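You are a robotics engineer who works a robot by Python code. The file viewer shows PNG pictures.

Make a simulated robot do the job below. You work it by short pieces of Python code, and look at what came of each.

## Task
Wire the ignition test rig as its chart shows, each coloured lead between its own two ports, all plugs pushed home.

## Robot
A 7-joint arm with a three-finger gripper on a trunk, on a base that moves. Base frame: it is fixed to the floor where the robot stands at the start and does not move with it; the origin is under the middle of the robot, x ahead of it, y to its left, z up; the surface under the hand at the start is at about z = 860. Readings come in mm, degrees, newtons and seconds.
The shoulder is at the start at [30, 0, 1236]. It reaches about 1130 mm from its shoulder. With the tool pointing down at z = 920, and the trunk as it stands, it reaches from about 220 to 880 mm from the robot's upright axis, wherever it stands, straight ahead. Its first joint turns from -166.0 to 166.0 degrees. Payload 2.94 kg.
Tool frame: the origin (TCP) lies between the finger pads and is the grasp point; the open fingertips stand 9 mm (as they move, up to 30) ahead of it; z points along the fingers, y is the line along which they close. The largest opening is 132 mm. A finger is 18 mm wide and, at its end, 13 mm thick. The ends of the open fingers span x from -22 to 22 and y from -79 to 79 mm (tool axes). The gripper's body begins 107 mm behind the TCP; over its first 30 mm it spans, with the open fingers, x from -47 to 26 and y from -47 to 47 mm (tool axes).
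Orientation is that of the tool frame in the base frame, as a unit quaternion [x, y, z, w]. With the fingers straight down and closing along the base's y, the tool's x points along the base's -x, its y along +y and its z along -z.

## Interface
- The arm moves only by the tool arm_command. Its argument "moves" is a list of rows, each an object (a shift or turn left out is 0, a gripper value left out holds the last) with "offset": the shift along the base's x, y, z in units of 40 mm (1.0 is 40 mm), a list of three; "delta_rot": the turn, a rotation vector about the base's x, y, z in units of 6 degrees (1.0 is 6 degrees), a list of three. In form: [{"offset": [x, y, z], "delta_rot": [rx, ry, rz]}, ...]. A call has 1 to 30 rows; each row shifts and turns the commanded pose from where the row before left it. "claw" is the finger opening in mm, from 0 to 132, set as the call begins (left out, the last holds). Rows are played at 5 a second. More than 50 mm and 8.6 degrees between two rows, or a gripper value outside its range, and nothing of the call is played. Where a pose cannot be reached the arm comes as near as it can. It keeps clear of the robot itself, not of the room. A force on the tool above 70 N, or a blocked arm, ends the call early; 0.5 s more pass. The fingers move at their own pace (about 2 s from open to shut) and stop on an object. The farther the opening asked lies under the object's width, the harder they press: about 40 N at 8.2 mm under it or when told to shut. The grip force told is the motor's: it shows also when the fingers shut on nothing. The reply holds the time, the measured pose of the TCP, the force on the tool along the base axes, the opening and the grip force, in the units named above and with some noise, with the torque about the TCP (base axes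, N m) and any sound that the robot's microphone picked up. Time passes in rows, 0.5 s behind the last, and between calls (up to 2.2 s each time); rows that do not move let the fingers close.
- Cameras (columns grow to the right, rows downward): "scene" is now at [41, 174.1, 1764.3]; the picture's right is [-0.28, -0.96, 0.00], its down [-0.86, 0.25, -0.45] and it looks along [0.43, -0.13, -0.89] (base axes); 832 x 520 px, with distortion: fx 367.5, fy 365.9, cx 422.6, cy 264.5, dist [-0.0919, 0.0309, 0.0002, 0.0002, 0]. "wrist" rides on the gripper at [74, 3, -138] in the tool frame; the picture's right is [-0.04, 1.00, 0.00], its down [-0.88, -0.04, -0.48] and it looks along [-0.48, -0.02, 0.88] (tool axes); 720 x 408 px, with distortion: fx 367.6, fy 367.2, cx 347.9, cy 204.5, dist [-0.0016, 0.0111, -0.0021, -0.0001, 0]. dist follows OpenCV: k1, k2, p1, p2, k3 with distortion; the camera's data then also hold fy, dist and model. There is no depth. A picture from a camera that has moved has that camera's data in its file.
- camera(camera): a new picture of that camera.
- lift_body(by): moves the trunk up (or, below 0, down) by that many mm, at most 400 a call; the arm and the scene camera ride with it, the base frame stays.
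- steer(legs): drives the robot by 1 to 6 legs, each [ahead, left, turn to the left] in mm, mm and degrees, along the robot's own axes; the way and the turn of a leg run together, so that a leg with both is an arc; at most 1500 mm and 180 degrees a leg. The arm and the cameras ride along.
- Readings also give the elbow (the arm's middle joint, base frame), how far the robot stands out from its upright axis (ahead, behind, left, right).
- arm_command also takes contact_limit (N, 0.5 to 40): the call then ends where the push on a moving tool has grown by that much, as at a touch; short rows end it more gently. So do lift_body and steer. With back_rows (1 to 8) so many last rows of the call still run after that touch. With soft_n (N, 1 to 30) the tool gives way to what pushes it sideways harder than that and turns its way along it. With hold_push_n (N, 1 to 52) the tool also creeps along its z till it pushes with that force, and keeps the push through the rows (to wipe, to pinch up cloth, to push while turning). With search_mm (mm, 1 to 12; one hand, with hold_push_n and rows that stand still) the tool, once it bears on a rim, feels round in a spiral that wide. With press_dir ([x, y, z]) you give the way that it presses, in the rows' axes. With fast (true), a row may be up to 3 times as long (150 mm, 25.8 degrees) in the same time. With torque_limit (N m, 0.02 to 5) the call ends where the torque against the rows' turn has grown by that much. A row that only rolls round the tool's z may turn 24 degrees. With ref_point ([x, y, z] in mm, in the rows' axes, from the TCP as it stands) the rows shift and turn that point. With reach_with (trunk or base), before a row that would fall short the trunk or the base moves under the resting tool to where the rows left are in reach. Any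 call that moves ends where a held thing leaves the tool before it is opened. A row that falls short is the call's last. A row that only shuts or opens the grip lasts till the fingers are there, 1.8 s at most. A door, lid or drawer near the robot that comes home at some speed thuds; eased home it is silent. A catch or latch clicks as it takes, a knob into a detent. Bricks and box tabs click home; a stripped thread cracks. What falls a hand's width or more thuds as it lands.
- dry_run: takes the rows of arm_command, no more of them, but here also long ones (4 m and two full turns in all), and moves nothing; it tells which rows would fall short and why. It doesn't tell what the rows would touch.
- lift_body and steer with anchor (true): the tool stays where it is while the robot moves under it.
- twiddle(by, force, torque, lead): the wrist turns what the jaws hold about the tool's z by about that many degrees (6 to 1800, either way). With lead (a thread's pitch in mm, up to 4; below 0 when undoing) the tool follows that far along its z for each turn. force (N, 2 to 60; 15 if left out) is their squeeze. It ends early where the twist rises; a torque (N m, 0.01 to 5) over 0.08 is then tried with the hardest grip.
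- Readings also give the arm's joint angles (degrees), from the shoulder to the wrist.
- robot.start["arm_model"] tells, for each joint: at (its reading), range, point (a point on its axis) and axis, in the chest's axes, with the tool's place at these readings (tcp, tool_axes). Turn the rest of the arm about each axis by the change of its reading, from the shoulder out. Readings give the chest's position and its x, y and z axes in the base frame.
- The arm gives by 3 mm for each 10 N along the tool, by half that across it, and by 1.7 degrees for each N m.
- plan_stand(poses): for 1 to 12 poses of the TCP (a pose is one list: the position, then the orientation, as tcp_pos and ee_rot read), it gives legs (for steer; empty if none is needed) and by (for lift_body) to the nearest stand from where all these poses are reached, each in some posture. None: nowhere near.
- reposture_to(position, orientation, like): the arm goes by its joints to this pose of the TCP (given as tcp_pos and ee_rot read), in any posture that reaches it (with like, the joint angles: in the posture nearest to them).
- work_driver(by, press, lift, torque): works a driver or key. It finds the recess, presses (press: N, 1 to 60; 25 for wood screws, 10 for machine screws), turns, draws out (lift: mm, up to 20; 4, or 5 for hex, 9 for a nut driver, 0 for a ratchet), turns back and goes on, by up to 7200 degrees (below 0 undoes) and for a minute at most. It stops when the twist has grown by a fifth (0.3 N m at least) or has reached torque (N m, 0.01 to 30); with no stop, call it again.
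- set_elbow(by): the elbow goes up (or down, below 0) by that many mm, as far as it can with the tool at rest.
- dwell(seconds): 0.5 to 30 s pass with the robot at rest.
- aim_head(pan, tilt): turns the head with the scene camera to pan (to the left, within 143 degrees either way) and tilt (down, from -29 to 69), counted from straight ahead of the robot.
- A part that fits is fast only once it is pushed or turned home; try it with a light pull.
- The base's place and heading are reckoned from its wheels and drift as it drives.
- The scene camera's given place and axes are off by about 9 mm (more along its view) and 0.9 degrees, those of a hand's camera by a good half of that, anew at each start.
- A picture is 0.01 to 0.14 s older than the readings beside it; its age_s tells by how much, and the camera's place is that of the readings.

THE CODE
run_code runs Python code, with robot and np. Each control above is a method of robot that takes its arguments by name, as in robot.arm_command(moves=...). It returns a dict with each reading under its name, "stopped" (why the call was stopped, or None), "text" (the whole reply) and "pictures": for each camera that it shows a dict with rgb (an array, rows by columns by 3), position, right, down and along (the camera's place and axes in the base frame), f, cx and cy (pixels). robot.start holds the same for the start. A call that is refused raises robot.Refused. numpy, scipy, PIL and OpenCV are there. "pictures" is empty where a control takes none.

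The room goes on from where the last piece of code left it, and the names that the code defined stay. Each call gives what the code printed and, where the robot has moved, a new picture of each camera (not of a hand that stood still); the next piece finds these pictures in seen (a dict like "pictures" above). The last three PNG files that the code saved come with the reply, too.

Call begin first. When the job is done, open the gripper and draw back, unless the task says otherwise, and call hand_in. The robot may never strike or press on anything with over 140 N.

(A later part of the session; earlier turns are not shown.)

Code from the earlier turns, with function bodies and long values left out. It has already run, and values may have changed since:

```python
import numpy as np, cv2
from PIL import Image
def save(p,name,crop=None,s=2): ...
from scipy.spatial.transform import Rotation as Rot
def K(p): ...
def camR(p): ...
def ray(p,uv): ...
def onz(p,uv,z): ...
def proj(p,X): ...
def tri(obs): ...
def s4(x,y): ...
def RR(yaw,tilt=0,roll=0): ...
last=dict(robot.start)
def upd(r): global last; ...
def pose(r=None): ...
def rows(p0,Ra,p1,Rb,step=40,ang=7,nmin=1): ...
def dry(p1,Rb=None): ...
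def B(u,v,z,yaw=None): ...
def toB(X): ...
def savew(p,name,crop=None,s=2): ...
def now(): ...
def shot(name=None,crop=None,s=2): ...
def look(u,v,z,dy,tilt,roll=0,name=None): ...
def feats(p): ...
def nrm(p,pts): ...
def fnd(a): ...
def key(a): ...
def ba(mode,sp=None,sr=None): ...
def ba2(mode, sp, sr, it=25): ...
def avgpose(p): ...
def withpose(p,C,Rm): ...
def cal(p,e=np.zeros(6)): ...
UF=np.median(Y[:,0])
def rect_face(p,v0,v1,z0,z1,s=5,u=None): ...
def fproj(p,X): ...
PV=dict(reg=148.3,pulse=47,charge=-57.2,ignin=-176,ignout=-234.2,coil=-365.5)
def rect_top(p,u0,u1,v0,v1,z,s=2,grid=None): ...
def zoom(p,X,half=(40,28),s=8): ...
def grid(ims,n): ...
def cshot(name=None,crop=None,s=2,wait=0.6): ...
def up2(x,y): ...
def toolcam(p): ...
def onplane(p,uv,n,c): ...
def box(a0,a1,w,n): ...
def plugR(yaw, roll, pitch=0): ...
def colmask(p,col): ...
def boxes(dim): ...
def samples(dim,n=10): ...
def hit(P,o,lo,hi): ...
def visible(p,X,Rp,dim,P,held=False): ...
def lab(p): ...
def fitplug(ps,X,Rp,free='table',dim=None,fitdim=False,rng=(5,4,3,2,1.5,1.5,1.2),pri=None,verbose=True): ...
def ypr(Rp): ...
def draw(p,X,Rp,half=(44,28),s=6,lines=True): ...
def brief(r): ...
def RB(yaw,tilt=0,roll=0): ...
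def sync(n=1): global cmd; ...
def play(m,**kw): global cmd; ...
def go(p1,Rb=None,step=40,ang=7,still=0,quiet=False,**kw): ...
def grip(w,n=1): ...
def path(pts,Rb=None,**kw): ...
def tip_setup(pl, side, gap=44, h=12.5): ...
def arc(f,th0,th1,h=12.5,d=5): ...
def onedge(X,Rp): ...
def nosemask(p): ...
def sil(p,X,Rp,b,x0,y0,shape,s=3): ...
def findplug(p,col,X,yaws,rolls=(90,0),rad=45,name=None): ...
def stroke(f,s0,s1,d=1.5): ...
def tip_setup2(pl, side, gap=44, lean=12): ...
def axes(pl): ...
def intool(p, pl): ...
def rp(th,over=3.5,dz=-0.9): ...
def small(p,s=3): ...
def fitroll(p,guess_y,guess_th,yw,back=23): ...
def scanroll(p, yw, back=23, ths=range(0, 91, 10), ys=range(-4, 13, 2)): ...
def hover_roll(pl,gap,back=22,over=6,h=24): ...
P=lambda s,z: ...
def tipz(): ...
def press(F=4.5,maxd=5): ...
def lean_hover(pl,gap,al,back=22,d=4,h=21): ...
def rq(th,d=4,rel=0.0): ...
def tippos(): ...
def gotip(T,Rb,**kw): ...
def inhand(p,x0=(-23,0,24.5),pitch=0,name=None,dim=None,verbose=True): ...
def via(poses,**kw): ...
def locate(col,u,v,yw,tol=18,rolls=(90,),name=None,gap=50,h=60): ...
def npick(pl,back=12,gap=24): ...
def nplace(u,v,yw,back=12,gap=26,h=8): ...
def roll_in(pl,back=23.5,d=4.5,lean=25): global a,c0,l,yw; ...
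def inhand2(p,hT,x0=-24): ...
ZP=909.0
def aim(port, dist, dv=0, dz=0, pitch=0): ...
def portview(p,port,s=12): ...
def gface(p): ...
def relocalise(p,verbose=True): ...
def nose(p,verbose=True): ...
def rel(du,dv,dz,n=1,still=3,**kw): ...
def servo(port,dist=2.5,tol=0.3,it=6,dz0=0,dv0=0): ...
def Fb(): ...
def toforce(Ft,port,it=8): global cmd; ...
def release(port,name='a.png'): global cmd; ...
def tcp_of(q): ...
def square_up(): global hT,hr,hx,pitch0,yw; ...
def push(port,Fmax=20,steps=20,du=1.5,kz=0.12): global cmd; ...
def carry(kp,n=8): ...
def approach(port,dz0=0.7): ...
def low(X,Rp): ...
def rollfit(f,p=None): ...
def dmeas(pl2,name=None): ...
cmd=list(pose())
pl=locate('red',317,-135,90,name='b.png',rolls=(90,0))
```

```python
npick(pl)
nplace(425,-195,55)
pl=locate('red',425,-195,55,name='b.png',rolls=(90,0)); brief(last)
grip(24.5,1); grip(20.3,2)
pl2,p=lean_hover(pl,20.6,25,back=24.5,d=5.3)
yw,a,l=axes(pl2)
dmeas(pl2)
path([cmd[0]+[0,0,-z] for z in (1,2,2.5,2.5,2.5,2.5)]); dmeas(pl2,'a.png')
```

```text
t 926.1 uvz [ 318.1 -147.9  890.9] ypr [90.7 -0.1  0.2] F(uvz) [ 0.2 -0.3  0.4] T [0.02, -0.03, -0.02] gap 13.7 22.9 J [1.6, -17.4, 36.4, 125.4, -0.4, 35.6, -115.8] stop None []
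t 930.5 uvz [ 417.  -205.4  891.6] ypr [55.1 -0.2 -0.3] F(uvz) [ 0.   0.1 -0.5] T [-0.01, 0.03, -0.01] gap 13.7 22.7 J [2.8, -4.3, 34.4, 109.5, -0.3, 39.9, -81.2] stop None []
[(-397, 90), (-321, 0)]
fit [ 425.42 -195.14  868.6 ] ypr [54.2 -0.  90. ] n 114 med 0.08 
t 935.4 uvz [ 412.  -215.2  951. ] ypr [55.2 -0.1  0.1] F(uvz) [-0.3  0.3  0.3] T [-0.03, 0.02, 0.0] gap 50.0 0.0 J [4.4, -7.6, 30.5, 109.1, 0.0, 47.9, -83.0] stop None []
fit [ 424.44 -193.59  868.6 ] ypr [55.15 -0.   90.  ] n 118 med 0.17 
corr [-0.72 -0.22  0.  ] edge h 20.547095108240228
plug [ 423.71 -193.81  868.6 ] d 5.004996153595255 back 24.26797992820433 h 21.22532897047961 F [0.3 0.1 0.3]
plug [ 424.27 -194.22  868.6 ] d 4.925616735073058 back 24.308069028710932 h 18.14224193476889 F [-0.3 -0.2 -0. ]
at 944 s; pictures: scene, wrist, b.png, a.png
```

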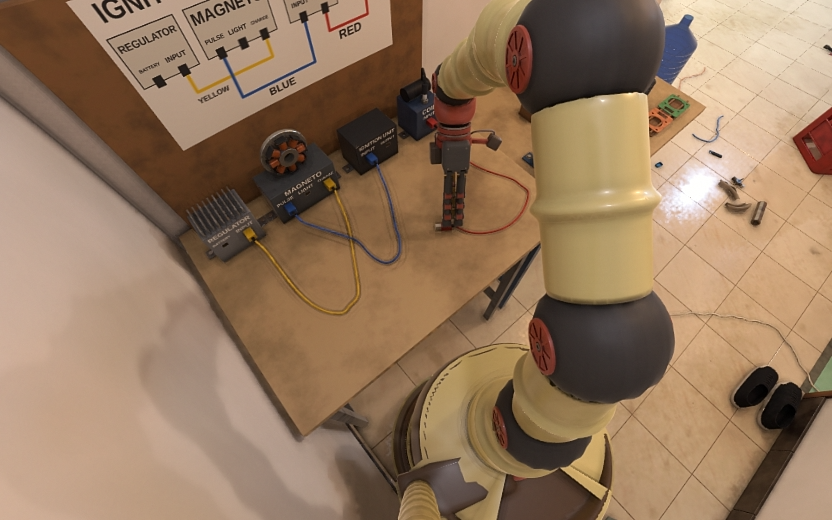

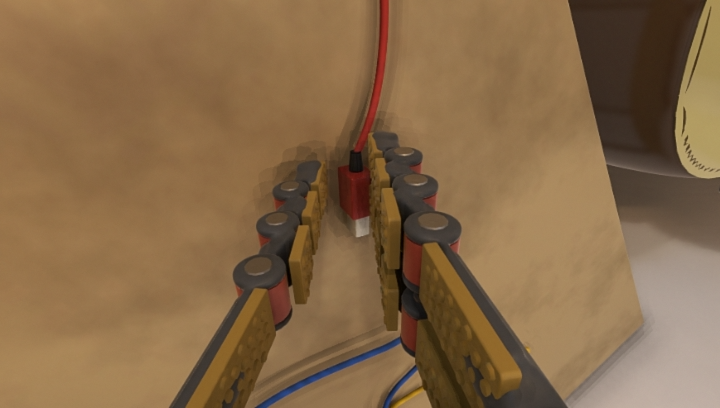

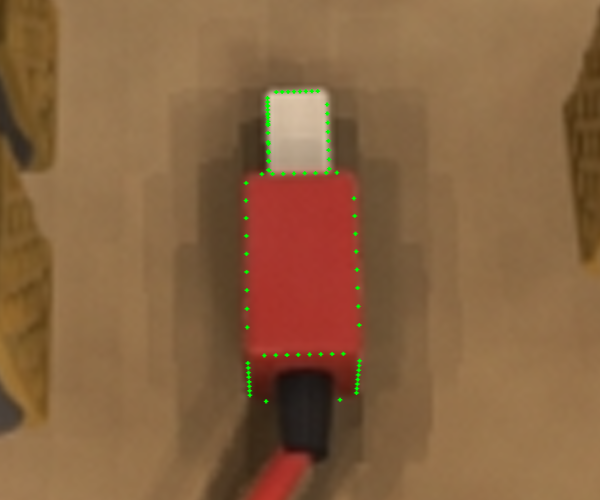

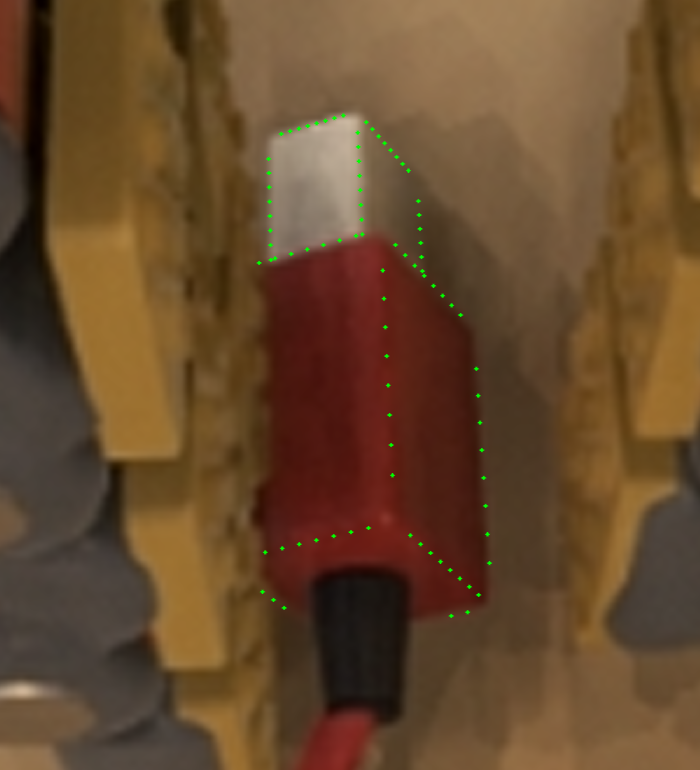

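```python
path([cmd[0]-l*0.2]*2)
press(3.3); f=dmeas(pl2); c0=cmd[0].copy(); t0=0; d=5; ims=[]
for t1,st in ((15,3),(27,3),(35,2),(41,2),(47,2),(53,2)):
    path([rq(t,d) for t in range(t0+st,t1+1,st)]+[rq(t1,d)]*3); 
    f=(f[0]+l*0.15*(t1-t0),f[1]@Rot.from_euler('x',-(t1-t0)*.9,degrees=True).as_matrix()); t0=t1
    print(t1,end=' '); f,p=rollfit(f); ims.append(small(p))
Image.fromarray(grid(ims,3)).save('a.png')
```

```text
t 947.0 uvz [ 428.4 -224.5  898.4] ypr [54.3  0.1 25.1] F(uvz) [-1.  -0.7  3.7] T [-0.02, 0.09, 0.03] gap 21.1 1.4 J [6.3, 14.9, 27.8, 92.1, 2.8, 70.0, -85.7] stop None []
plug [ 424.8  -192.85  868.6 ] d 5.252401926041282 back 23.992521155286735 h 16.56789387800029 F [-1.  -0.7  3.7]
15 rel [-0.1 -1.6 48.8] pos [-25.4   4.1  36.7] F [0.5 0.6 2.3] gap 20.1 tipR 8.3
27 rel [-0.1 -1.8 37.5] pos [-25.4   2.9  35.6] F [-0.3  0.3  2. ] gap 20.1 tipR 8.2
35 rel [ 0.2 -1.7 32.1] pos [-25.4   2.6  34.6] F [-0.5  1.1  4. ] gap 20.9 tipR 7.7
41 rel [ 0.  -2.  22.4] pos [-25.7   1.9  32.6] F [-0.5  0.8  2.8] gap 20.9 tipR 5.8
47 rel [-0.6 -0.1 13.2] pos [-23.9   1.7  28.3] F [-0.2  0.2  1.1] gap 20.3 tipR 5.1
53 rel [-2.8  4.2  6.9] pos [-14.    0.9  11.2] F [-0.3  0.4  0.8] gap 20.3 tipR 3.4
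at 956 s; pictures: scene, wrist, a.png
```

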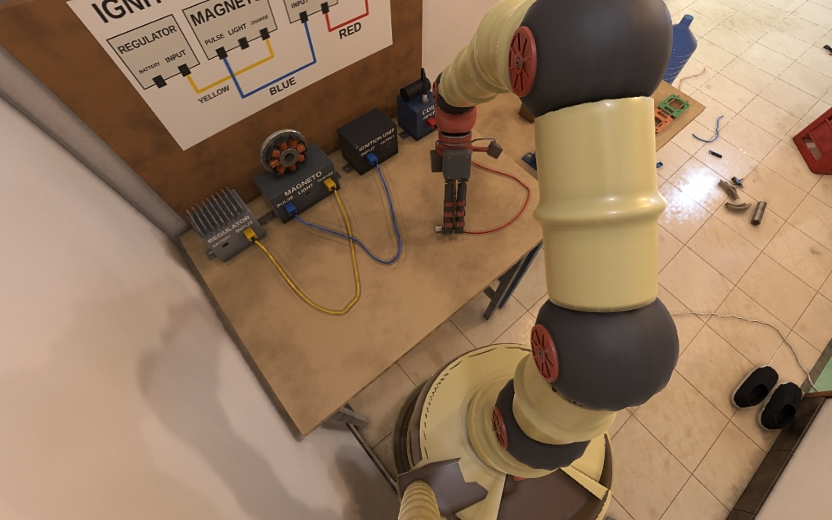

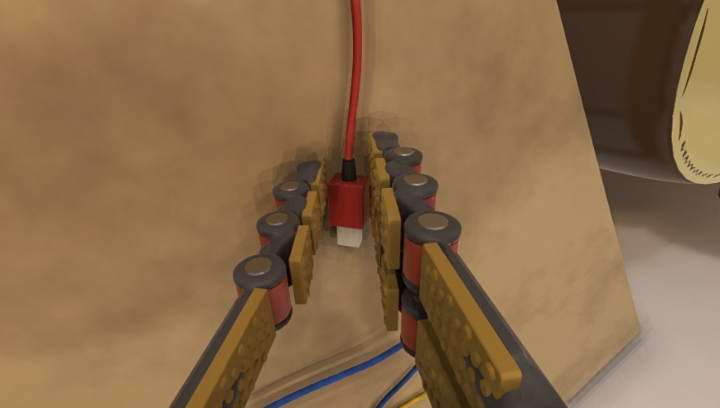

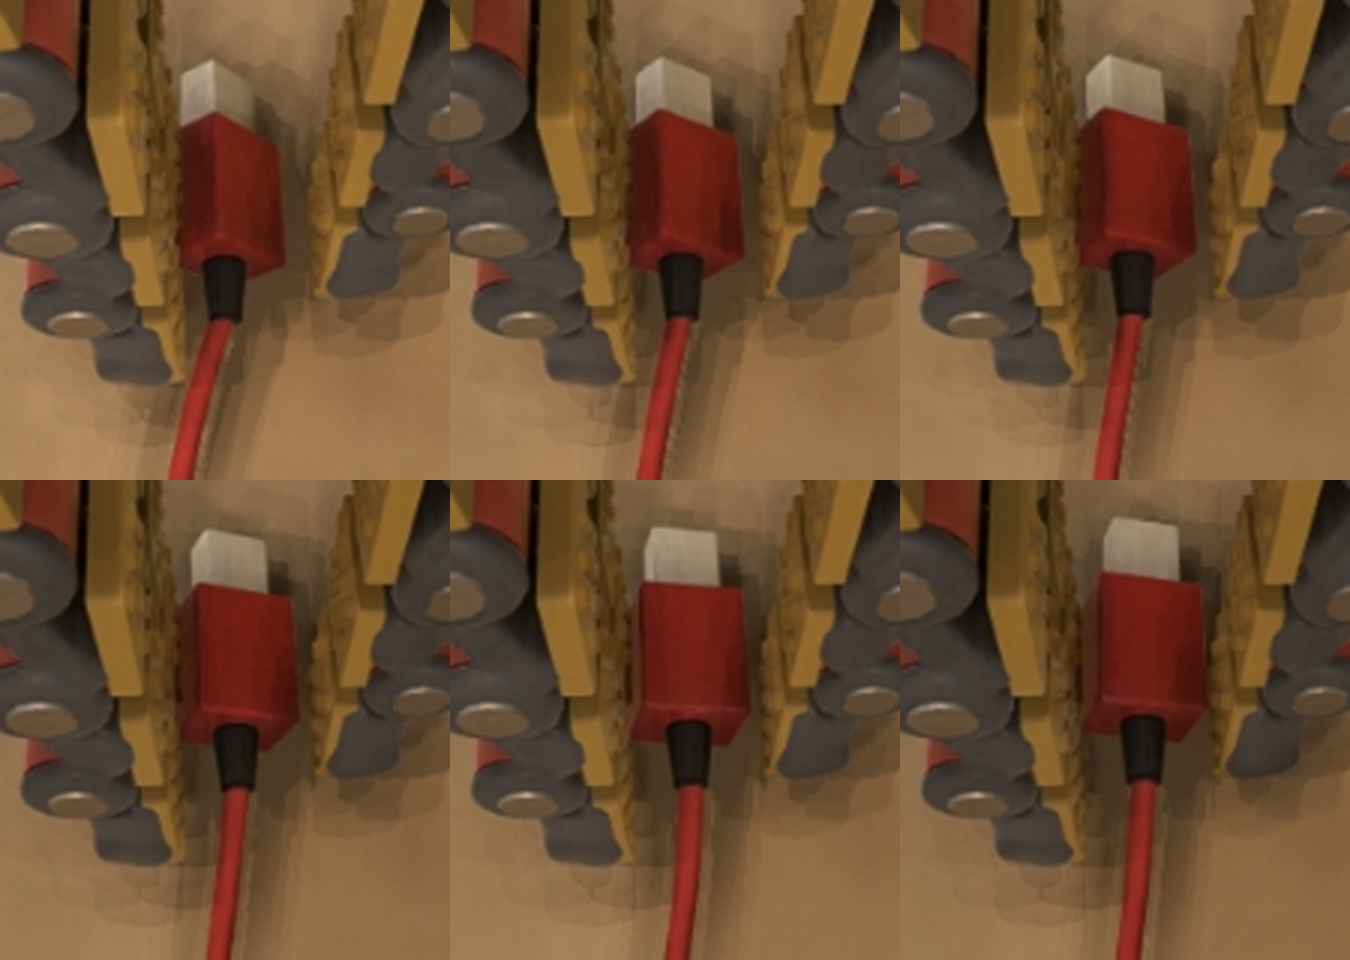

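```python
square_up()
```

```text
t 957.2 uvz [ 412.7 -215.8  895.1] ypr [54.2 -0.1 25.3] F(uvz) [-0.1  0.3  0.6] T [0.01, 0.0, 0.01] gap 19.3 15.9 J [6.2, 12.9, 28.8, 94.7, 2.9, 68.4, -85.6] stop None []
4 [-0.9  1.2  2.6] 19.3 15.1
2 [-0.3  0.3  0.5] 18.1 11.0
0.5 [-1.7  0.7  5.3] 18.1 11.0
-0.5 [-1.5  0.7  5.3] 18.1 11.1
-1.5 [-1.4  0.7  8.3] 18.1 11.0
t 968.0 uvz [ 404.1 -209.3  891.2] ypr [55.2  0.1  0.1] F(uvz) [-1.   0.3  8.1] T [0.05, 0.02, -0.02] gap 18.0 39.6 J [4.5, -5.2, 34.7, 110.6, 0.3, 39.9, -83.4] stop None []
too few patches
plug axis below TCP 23.937069322312936 raw 23.937069322312936 [55.25  0.1   0.07]
in hand [-23.1   -0.24  23.94] nose tip [-36.19  -0.67  23.94] ypr [-1.88 -0.   -0.  ]
t 971.2 uvz [ 403.7 -210.3  918. ] ypr [55.1  0.1  0.2] F(uvz) [ 0.1  0.  -0.4] T [0.03, -0.05, -0.02] gap 18.0 40.2 J [4.4, -6.9, 32.8, 110.7, 0.2, 43.5, -83.2] stop None []
at 971 s; pictures: scene, wrist, a.png, b.png
```

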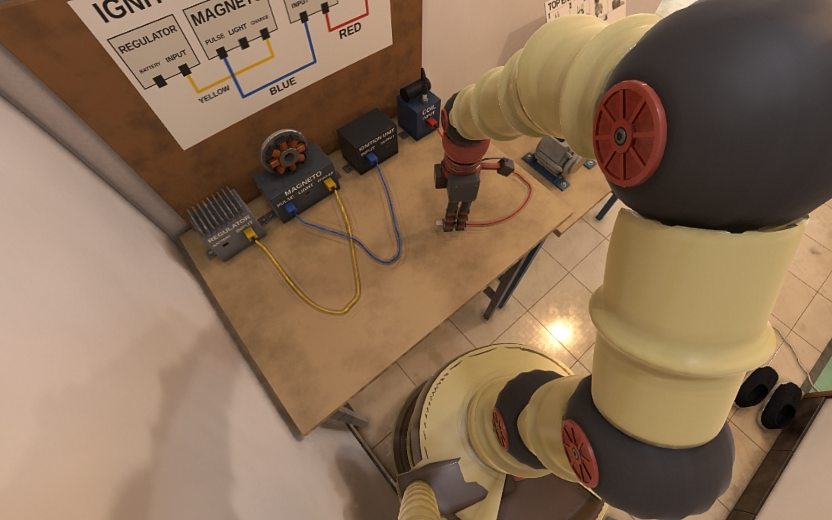

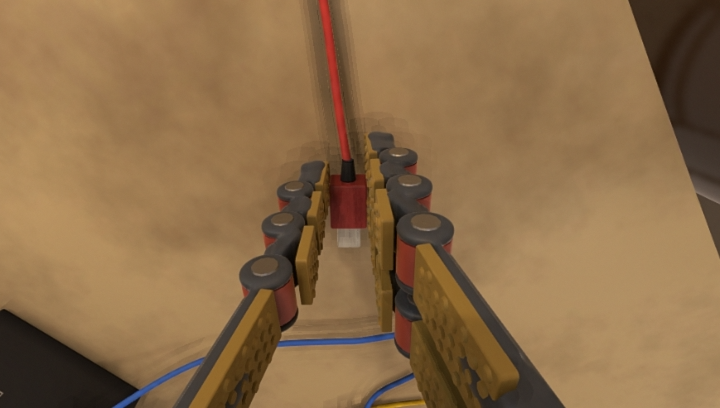

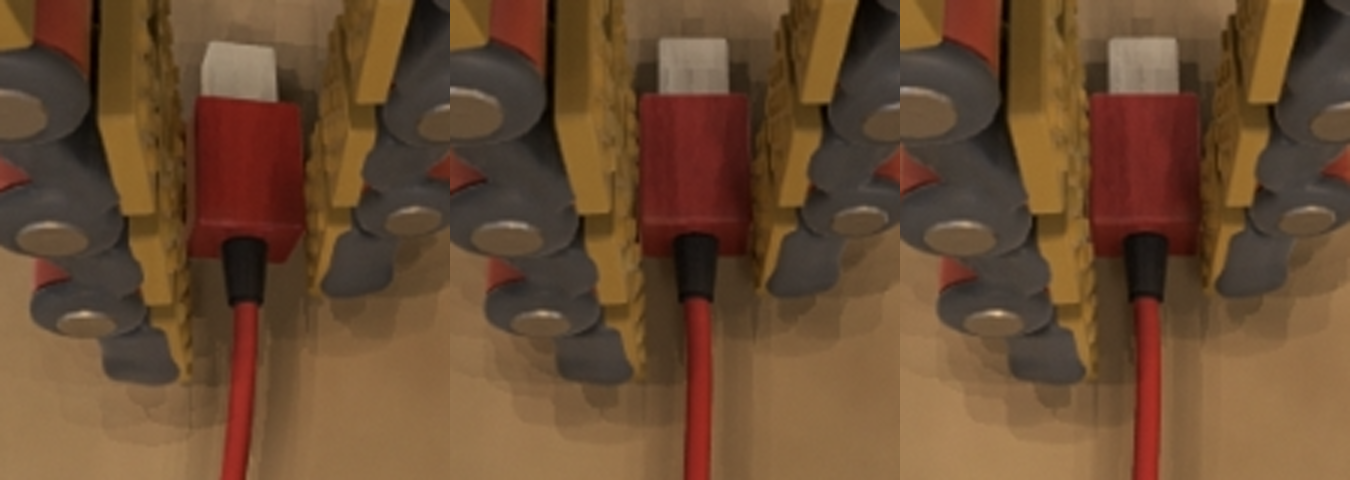

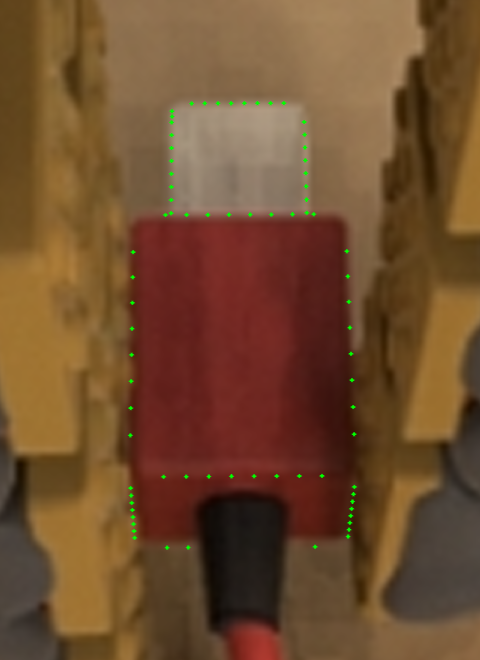

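```python
carry([(*toB(cmd[0]),yw),(470,-225,928,30),(540,-236,938,8),(585,-234.2,938,0)])
approach('ignout',dz0=1.15)
```

```text
t 976.4 uvz [ 584.4 -234.1  937.3] ypr [ 0.3 -0.  -0.1] F(uvz) [-0.6  0.2  0.4] T [-0.03, 0.01, -0.03] gap 18.0 40.1 J [-1.8, 14.7, 25.7, 84.7, -0.3, 54.6, -21.8] stop None []
t 978.4 uvz [ 621.  -234.6  933.6] ypr [ 1.5 -0.   0. ] F(uvz) [ 0.6 -0.1  0.2] T [0.01, 0.01, 0.02] gap 18.0 40.5 J [-2.8, 19.7, 24.1, 79.3, 0.2, 56.6, -22.3] stop None []
off [-4.9  -0.63 -0.32] ypr [-0.39  0.07  0.07]
off [-0.07  0.37 -0.74] ypr [-0.39  0.07  0.06]
off [ 0.03 -0.77  0.53] ypr [-0.39  0.03  0.05]
off [-2.22  0.27 -0.23] ypr [-0.38  0.    0.07]
off [ 0.26  0.59 -0.74] ypr [-0.39  0.01  0.05]
off [ 0.33 -0.54  0.5 ] ypr [-0.39 -0.01  0.05]
off [ 0.29 -0.26  0.77] ypr [-0.38 -0.01  0.06]
off [0.09 0.28 0.11] ypr [-0.39  0.07  0.05]
!! err 2.0 0.1 stopped in row 6: the force on the tool changed by as much as was asked; the commanded pose now lies on the row's line, as far along as the tool got []
t 990.7 uvz [ 631.8 -235.   934.3] ypr [ 1.5 -0.   0. ] F(uvz) [ 0.2 -0.2 -0.7] T [0.0, 0.04, 0.0] gap 18.0 40.4 J [-3.1, 21.0, 23.6, 77.8, 0.2, 57.4, -22.0] stop None []
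patches 36 shift uvz [ 0.41  0.17 -0.18] rot [ 0.01  0.01 -0.03] med 0.07371323955197795
nose off [ 0.69 -0.58  1.14] [-0.39 -0.05  0.05]
at 991 s; pictures: scene, wrist, b.png, a.png
```

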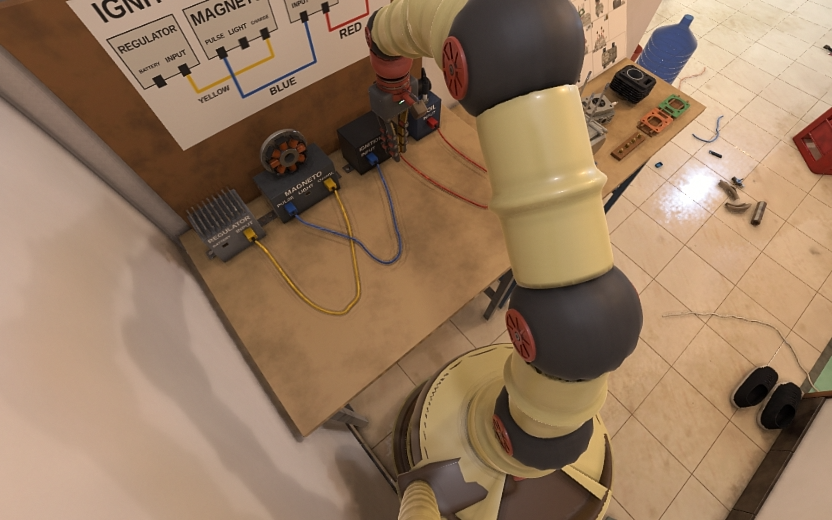

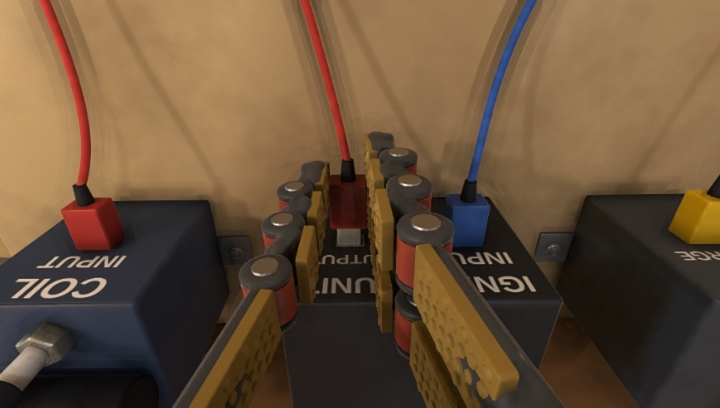

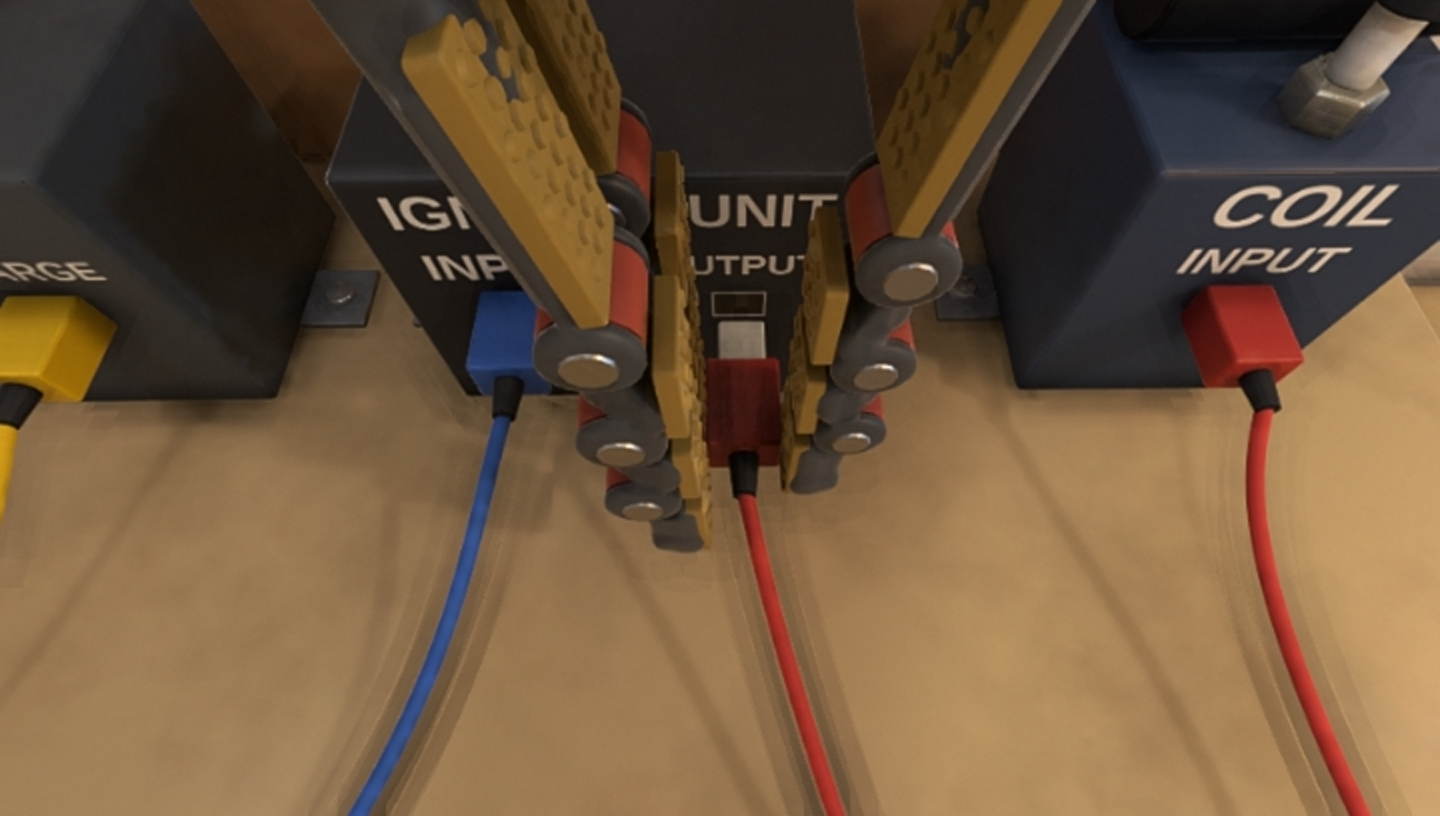

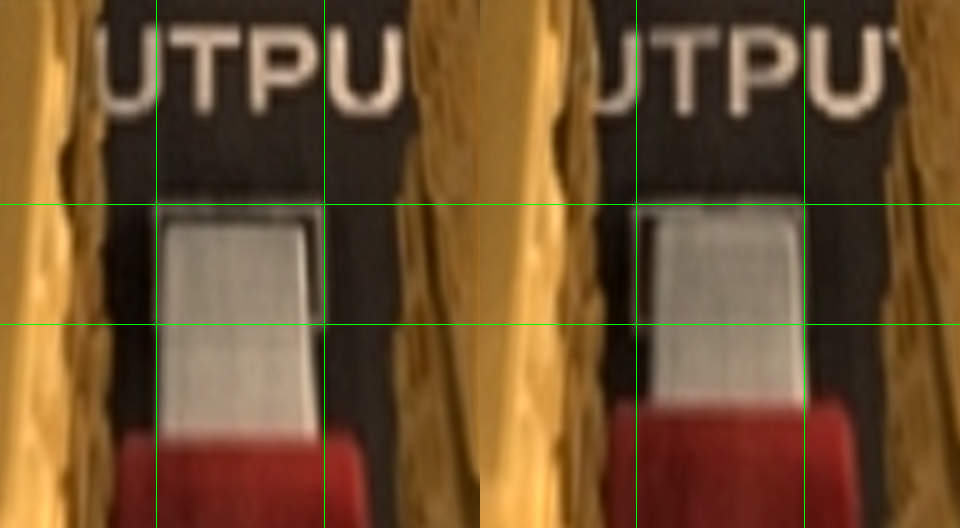

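```python
cmd=list(pose()); rel(0,0.7,0,n=2)
p=cshot(); n,e,q=nose(p); print('nose off',n-[UF,PV['ignout'],ZP],e)
push('ignout',Fmax=17)
```

```text
patches 36 shift uvz [0.69 0.08 0.3 ] rot [-0.11 -0.09 -0.01] med 0.07271994758099254
nose off [1.17 0.54 1.05] [-0.    0.16 -0.07]
F [-2.2 -0.2  0.3] T [-0.02, 0.02, 0.0] nose [1.4 0.3 1.1] [ 0.1 -0.1 -0. ]
F [-3.2 -0.9  1.5] T [-0.02, 0.0, -0.03] nose [2.9 0.2 1.1] [ 0.  -0.1 -0. ]
F [-4.3 -0.   0.6] T [-0.03, 0.05, 0.0] nose [3.5 0.1 1.1] [ 0.1 -0.2  0. ]
F [-3.1 -1.1  0.9] T [-0.03, 0.03, -0.05] nose [5.4 0.2 1.1] [ 0.  -0.2 -0. ]
F [-5.2 -1.7  1. ] T [-0.07, 0.05, 0.0] nose [5.9 0.2 1.1] [-0.  -0.4 -0. ]
F [-8.1 -0.3  1. ] T [-0.07, 0.14, -0.01] nose [7.  0.1 1.1] [ 0.1 -0.5  0.1]
F [-10.   -0.3   1.6] T [-0.07, 0.15, -0.01] nose [7.7 0.1 1. ] [ 0.1 -0.6  0.1]
F [-10.9  -0.5   0.3] T [-0.13, 0.24, -0.04] nose [7.8 0.1 1.1] [ 0.  -0.8  0.1]
SOUND heard: snap
F [-9.  -0.2  1.9] T [-0.04, 0.15, 0.02] nose [11.5  0.1  1. ] [ 0.1 -0.5  0. ]
F [-10.1  -1.1   2.1] T [-0.12, 0.13, -0.05] nose [12.1  0.2  1. ] [-0.  -0.5  0. ]
F [-13.   -0.1   1.4] T [-0.1, 0.22, -0.03] nose [12.2  0.1  1. ] [-0.  -0.8  0.1]
F [-16.5   0.3   1.4] T [-0.13, 0.28, -0.03] nose [12.2  0.1  1. ] [-0.2 -0.9  0.1]
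F [-20.1   0.8   1.9] T [-0.13, 0.36, -0.01] nose [12.2  0.1  0.9] [-0.2 -1.1  0.1]
snap True
at 1007 s; pictures: scene, wrist, a.png
```

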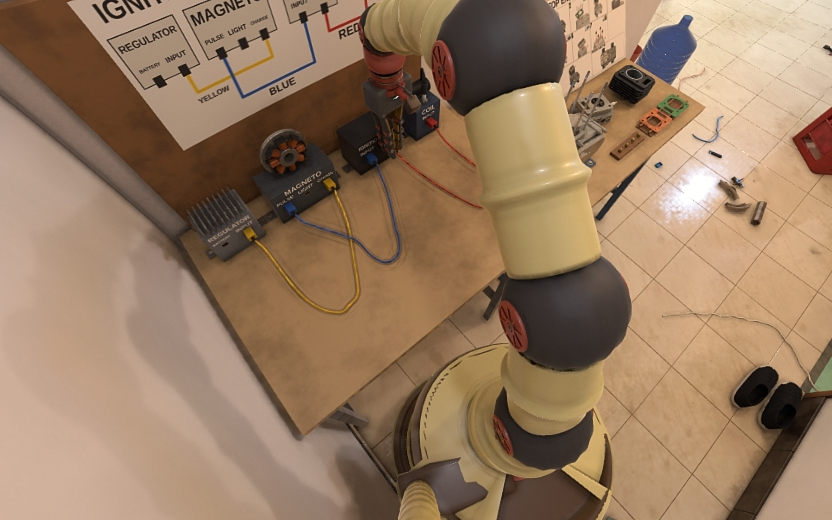

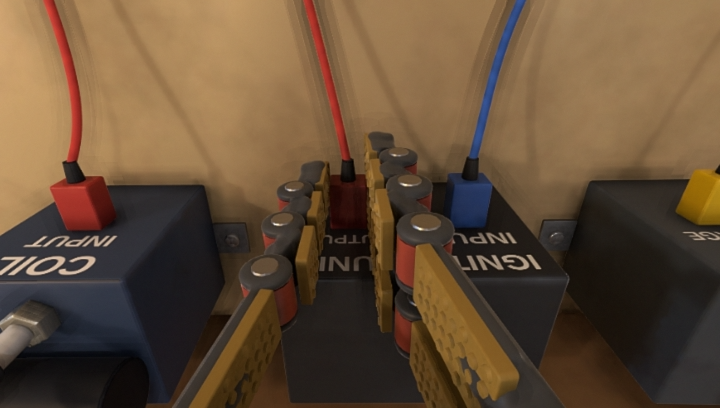

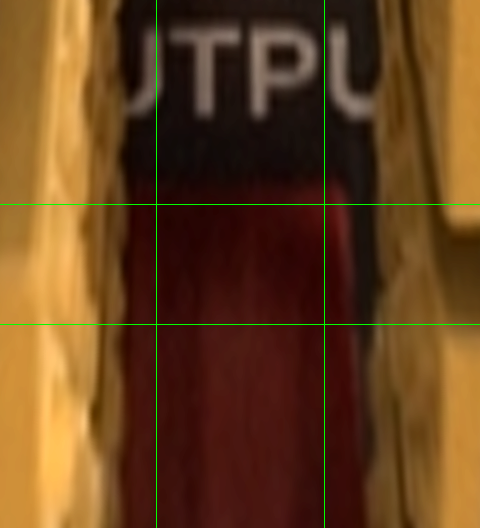

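```python
release('ignout')
```

```text
F [ 1.8  0.4 -3.9] nose [12.2  0.1  1.1] [-0.1 -0.1 -0.1]
F [-10.9   1.3  -0.2] nose [12.2  0.1  1. ] [-0.1 -0.6  0. ]
F [-2.6  1.5 -1.3] nose [12.2  0.1  1.1] [-0.1 -0.2 -0. ]
t 1019.0 uvz [ 643.5 -234.8  936. ] ypr [ 1.8  0.  -0.4] F(uvz) [-0.4  0.3 -0.6] T [0.02, 0.03, -0.01] gap 31.7 0.0 J [-3.7, 22.4, 23.0, 76.1, -0.3, 58.0, -21.5] stop None []
patches 74 shift uvz [ 0.33  0.35 -0.63] rot [ 0.02 -0.02 -0.07] med 0.041579968354099606
fit [ 667.93 -233.34  909.01] ypr [1.07 6.23 1.72] n 114 med 0.17 
body front from face [0.78 0.86 0.01]
at 1024 s; pictures: scene, wrist, a.png, b.png
```

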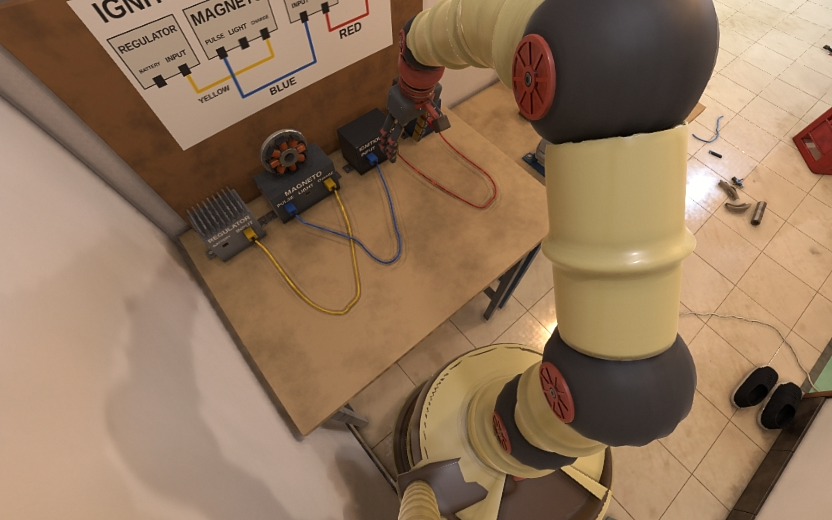

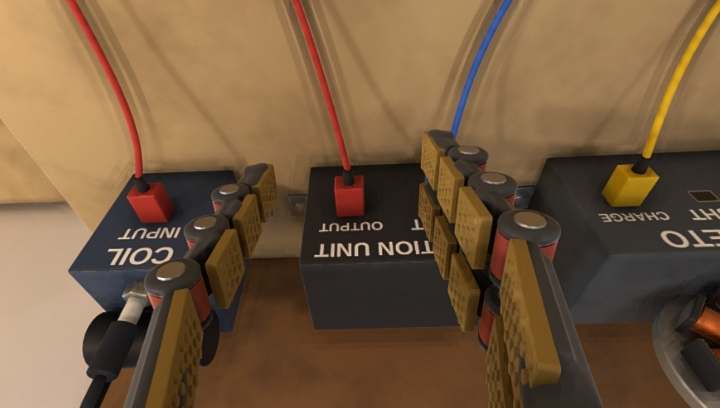

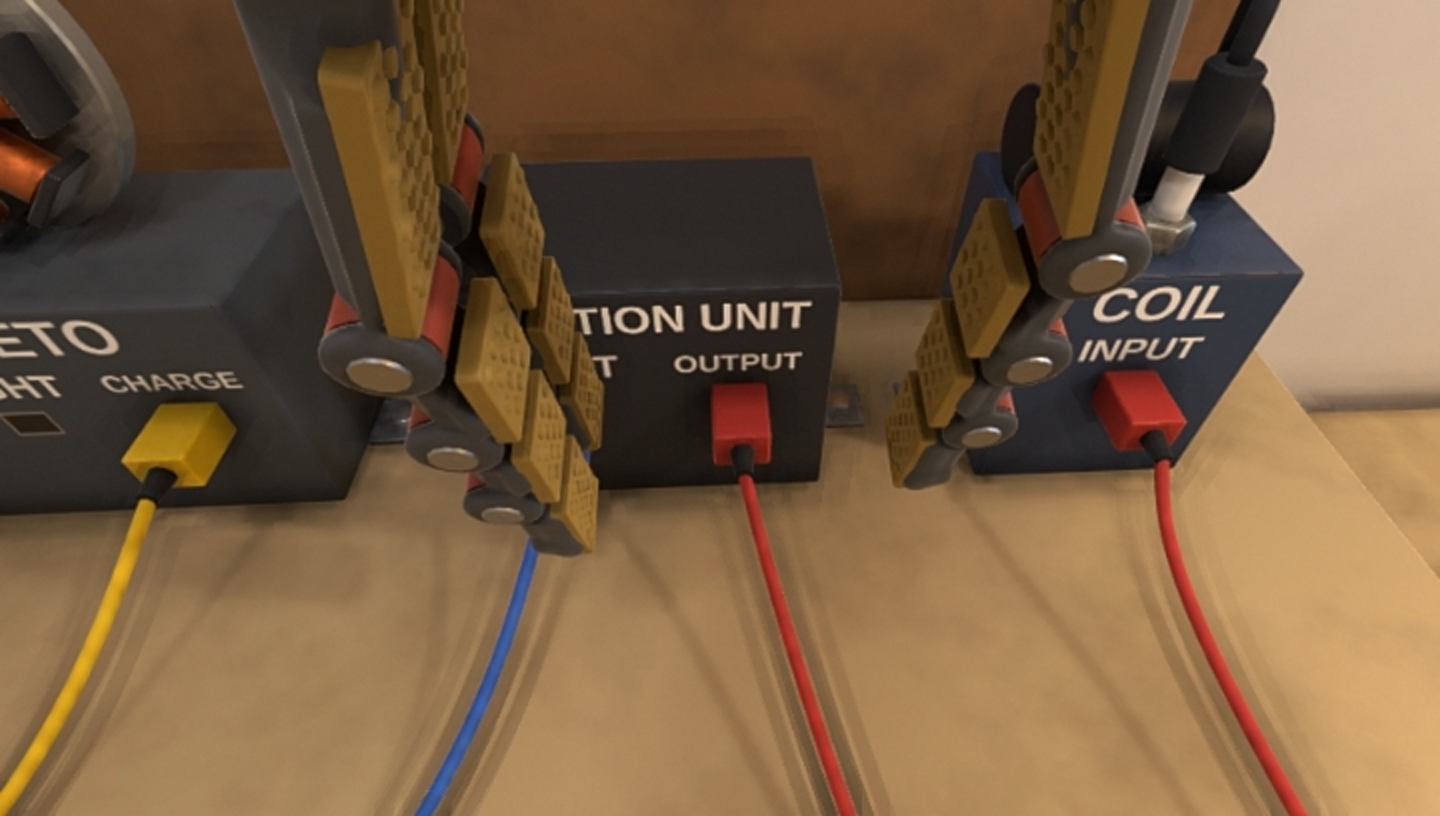

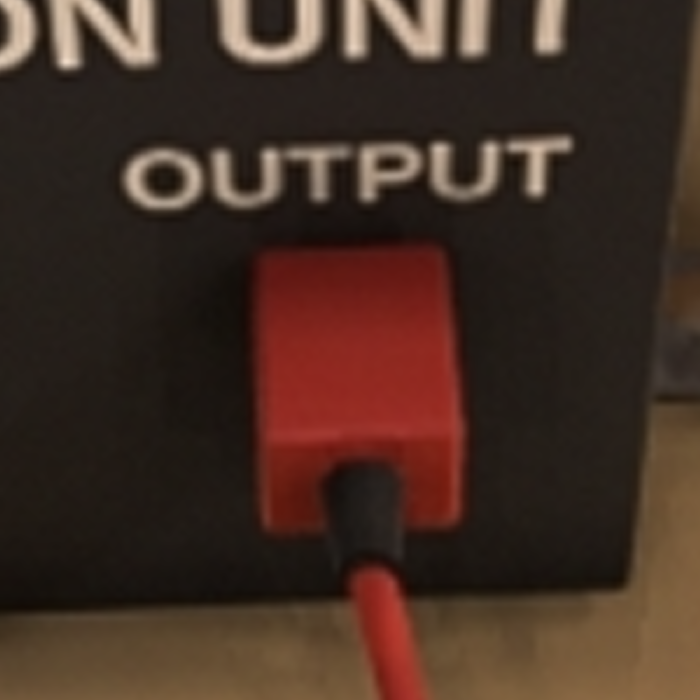

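```python
views={}
for port in ['coil','ignout','ignin','charge','pulse','reg']:
    go(B(590,PV[port],985),RB(0,15),quiet=True); go(B(600,PV[port],978),RB(0,15),still=2,quiet=True)
    views[port]=relocalise(cshot())
go(B(560,100,1020),RB(0,10),quiet=True)
ims=[]
for port,q in views.items():
    s=10; us=np.arange(UF+12,UF-36,-1/s); vs=np.arange(PV[port]+18,PV[port]-18,-1/s)
    U,V=np.meshgrid(us,vs,indexing='ij'); X=U[...,None]*B(1,0,0)+V[...,None]*B(0,1,0)+np.array([0,0,ZP+6.7])
    uv=fproj(q,X.reshape(-1,3)).reshape(*U.shape,2).astype(np.float32)
    im=cv2.remap(q['rgb'],uv[...,0],uv[...,1],cv2.INTER_CUBIC)
    Lb=cv2.cvtColor(im.astype(np.float32)/255,cv2.COLOR_RGB2Lab)[:,140:220].mean(1)
    g=np.linalg.norm(Lb[10:]-Lb[:-10],axis=1); uu=us[5:-5]; m=(abs(uu-UF)<3.5)
    print(port,'top front edge from face',round(uu[m][np.argmax(g[m])]-UF,2))
    im=np.clip(im*1.3,0,255).astype(np.uint8); im[120,:60]=im[120,-60:]=(0,255,0); cv2.putText(im,port,(5,470),0,.9,(255,255,255),2); ims.append(im)
Image.fromarray(grid(ims,3)).save('a.png')
```

```text
patches 57 shift uvz [-0.23  0.06  0.15] rot [-0.01  0.   -0.04] med 0.03564710746016431
patches 75 shift uvz [-0.11  0.02 -0.51] rot [-0.04  0.   -0.06] med 0.04817379545249878
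patches 99 shift uvz [-0.11  0.34 -0.55] rot [ 0.05 -0.01 -0.01] med 0.05285208776196271
patches 82 shift uvz [ 0.39 -0.31 -0.12] rot [0.05 0.05 0.05] med 0.0570447632502038
patches 63 shift uvz [-0.55 -0.76 -0.07] rot [0.08 0.06 0.05] med 0.06169856497949411
patches 86 shift uvz [-0.76  0.41  0.17] rot [ 0.05 -0.02  0.03] med 0.041509106455009714
coil top front edge from face -0.0
ignout top front edge from face 0.3
ignin top front edge from face 0.2
charge top front edge from face -0.0
pulse top front edge from face -0.2
reg top front edge from face -0.2
at 1042 s; pictures: scene, wrist, a.png
```

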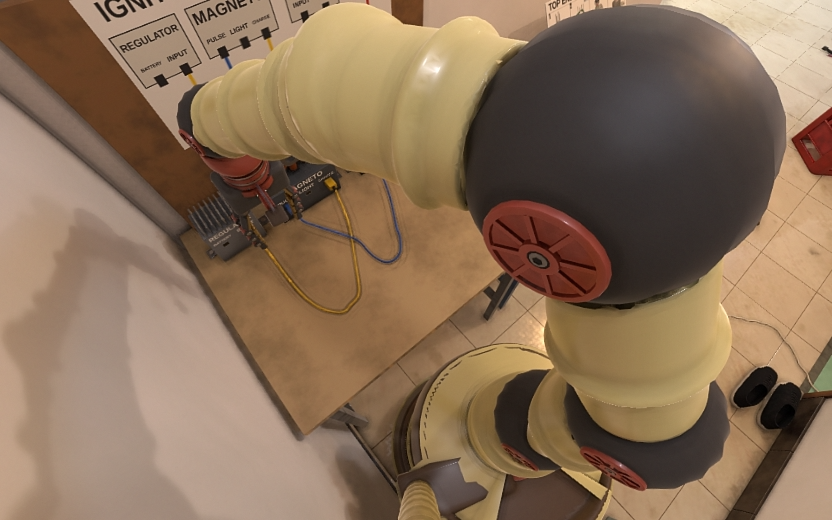

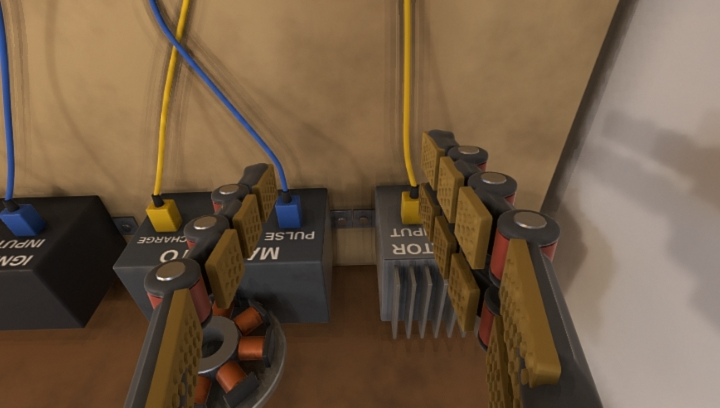

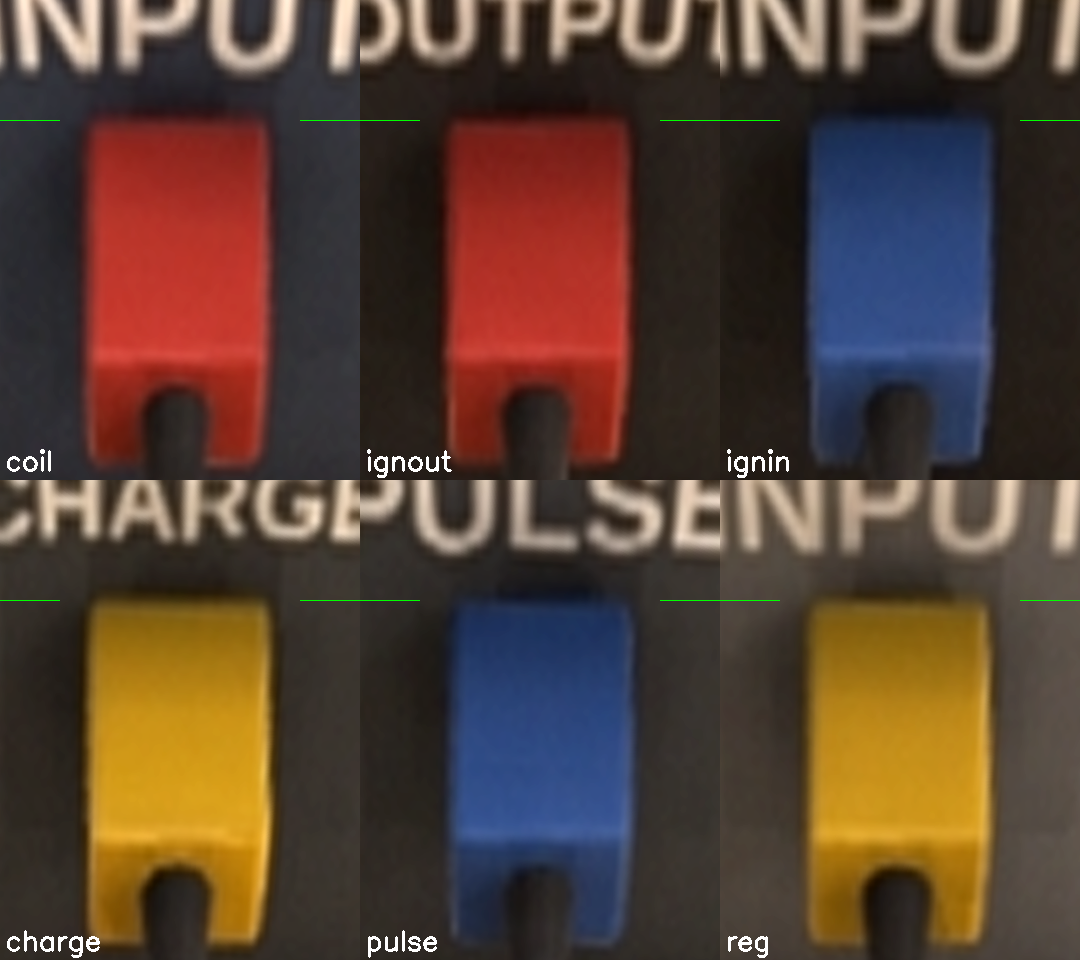

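```python
go(B(480,-60,1100),RB(0,0),quiet=True); grip(132,1)
go(B(380,-280,1150),RB(0,0),still=2)
r=robot.camera(camera='scene'); im=r['pictures']['scene']['rgb']
Image.fromarray(im[0:340,90:570]).resize((1440,1020),Image.LANCZOS).save('a.png')
go(cmd[0],RB(10,40),still=2); p=cshot('b.png')
```

```text
t 1048.0 uvz [ 381.9 -280.6 1150.1] ypr [-0.1  0.2 -0. ] F(uvz) [ 0.  -0.4  0.4] T [-0.02, -0.02, -0.01] gap 132.1 0.1 J [13.9, -10.4, 18.3, 97.4, 0.1, 74.4, -37.4] stop None []
t 1049.8 uvz [ 380.5 -281.2 1148.3] ypr [10.  40.2  0.1] F(uvz) [ 0.2  0.2 -0. ] T [-0.02, -0.02, -0.03] gap 132.1 0.1 J [35.3, -25.0, 26.4, 111.7, 44.8, 59.0, -90.2] stop None []
at 1050 s; pictures: scene, wrist, a.png, b.png
```

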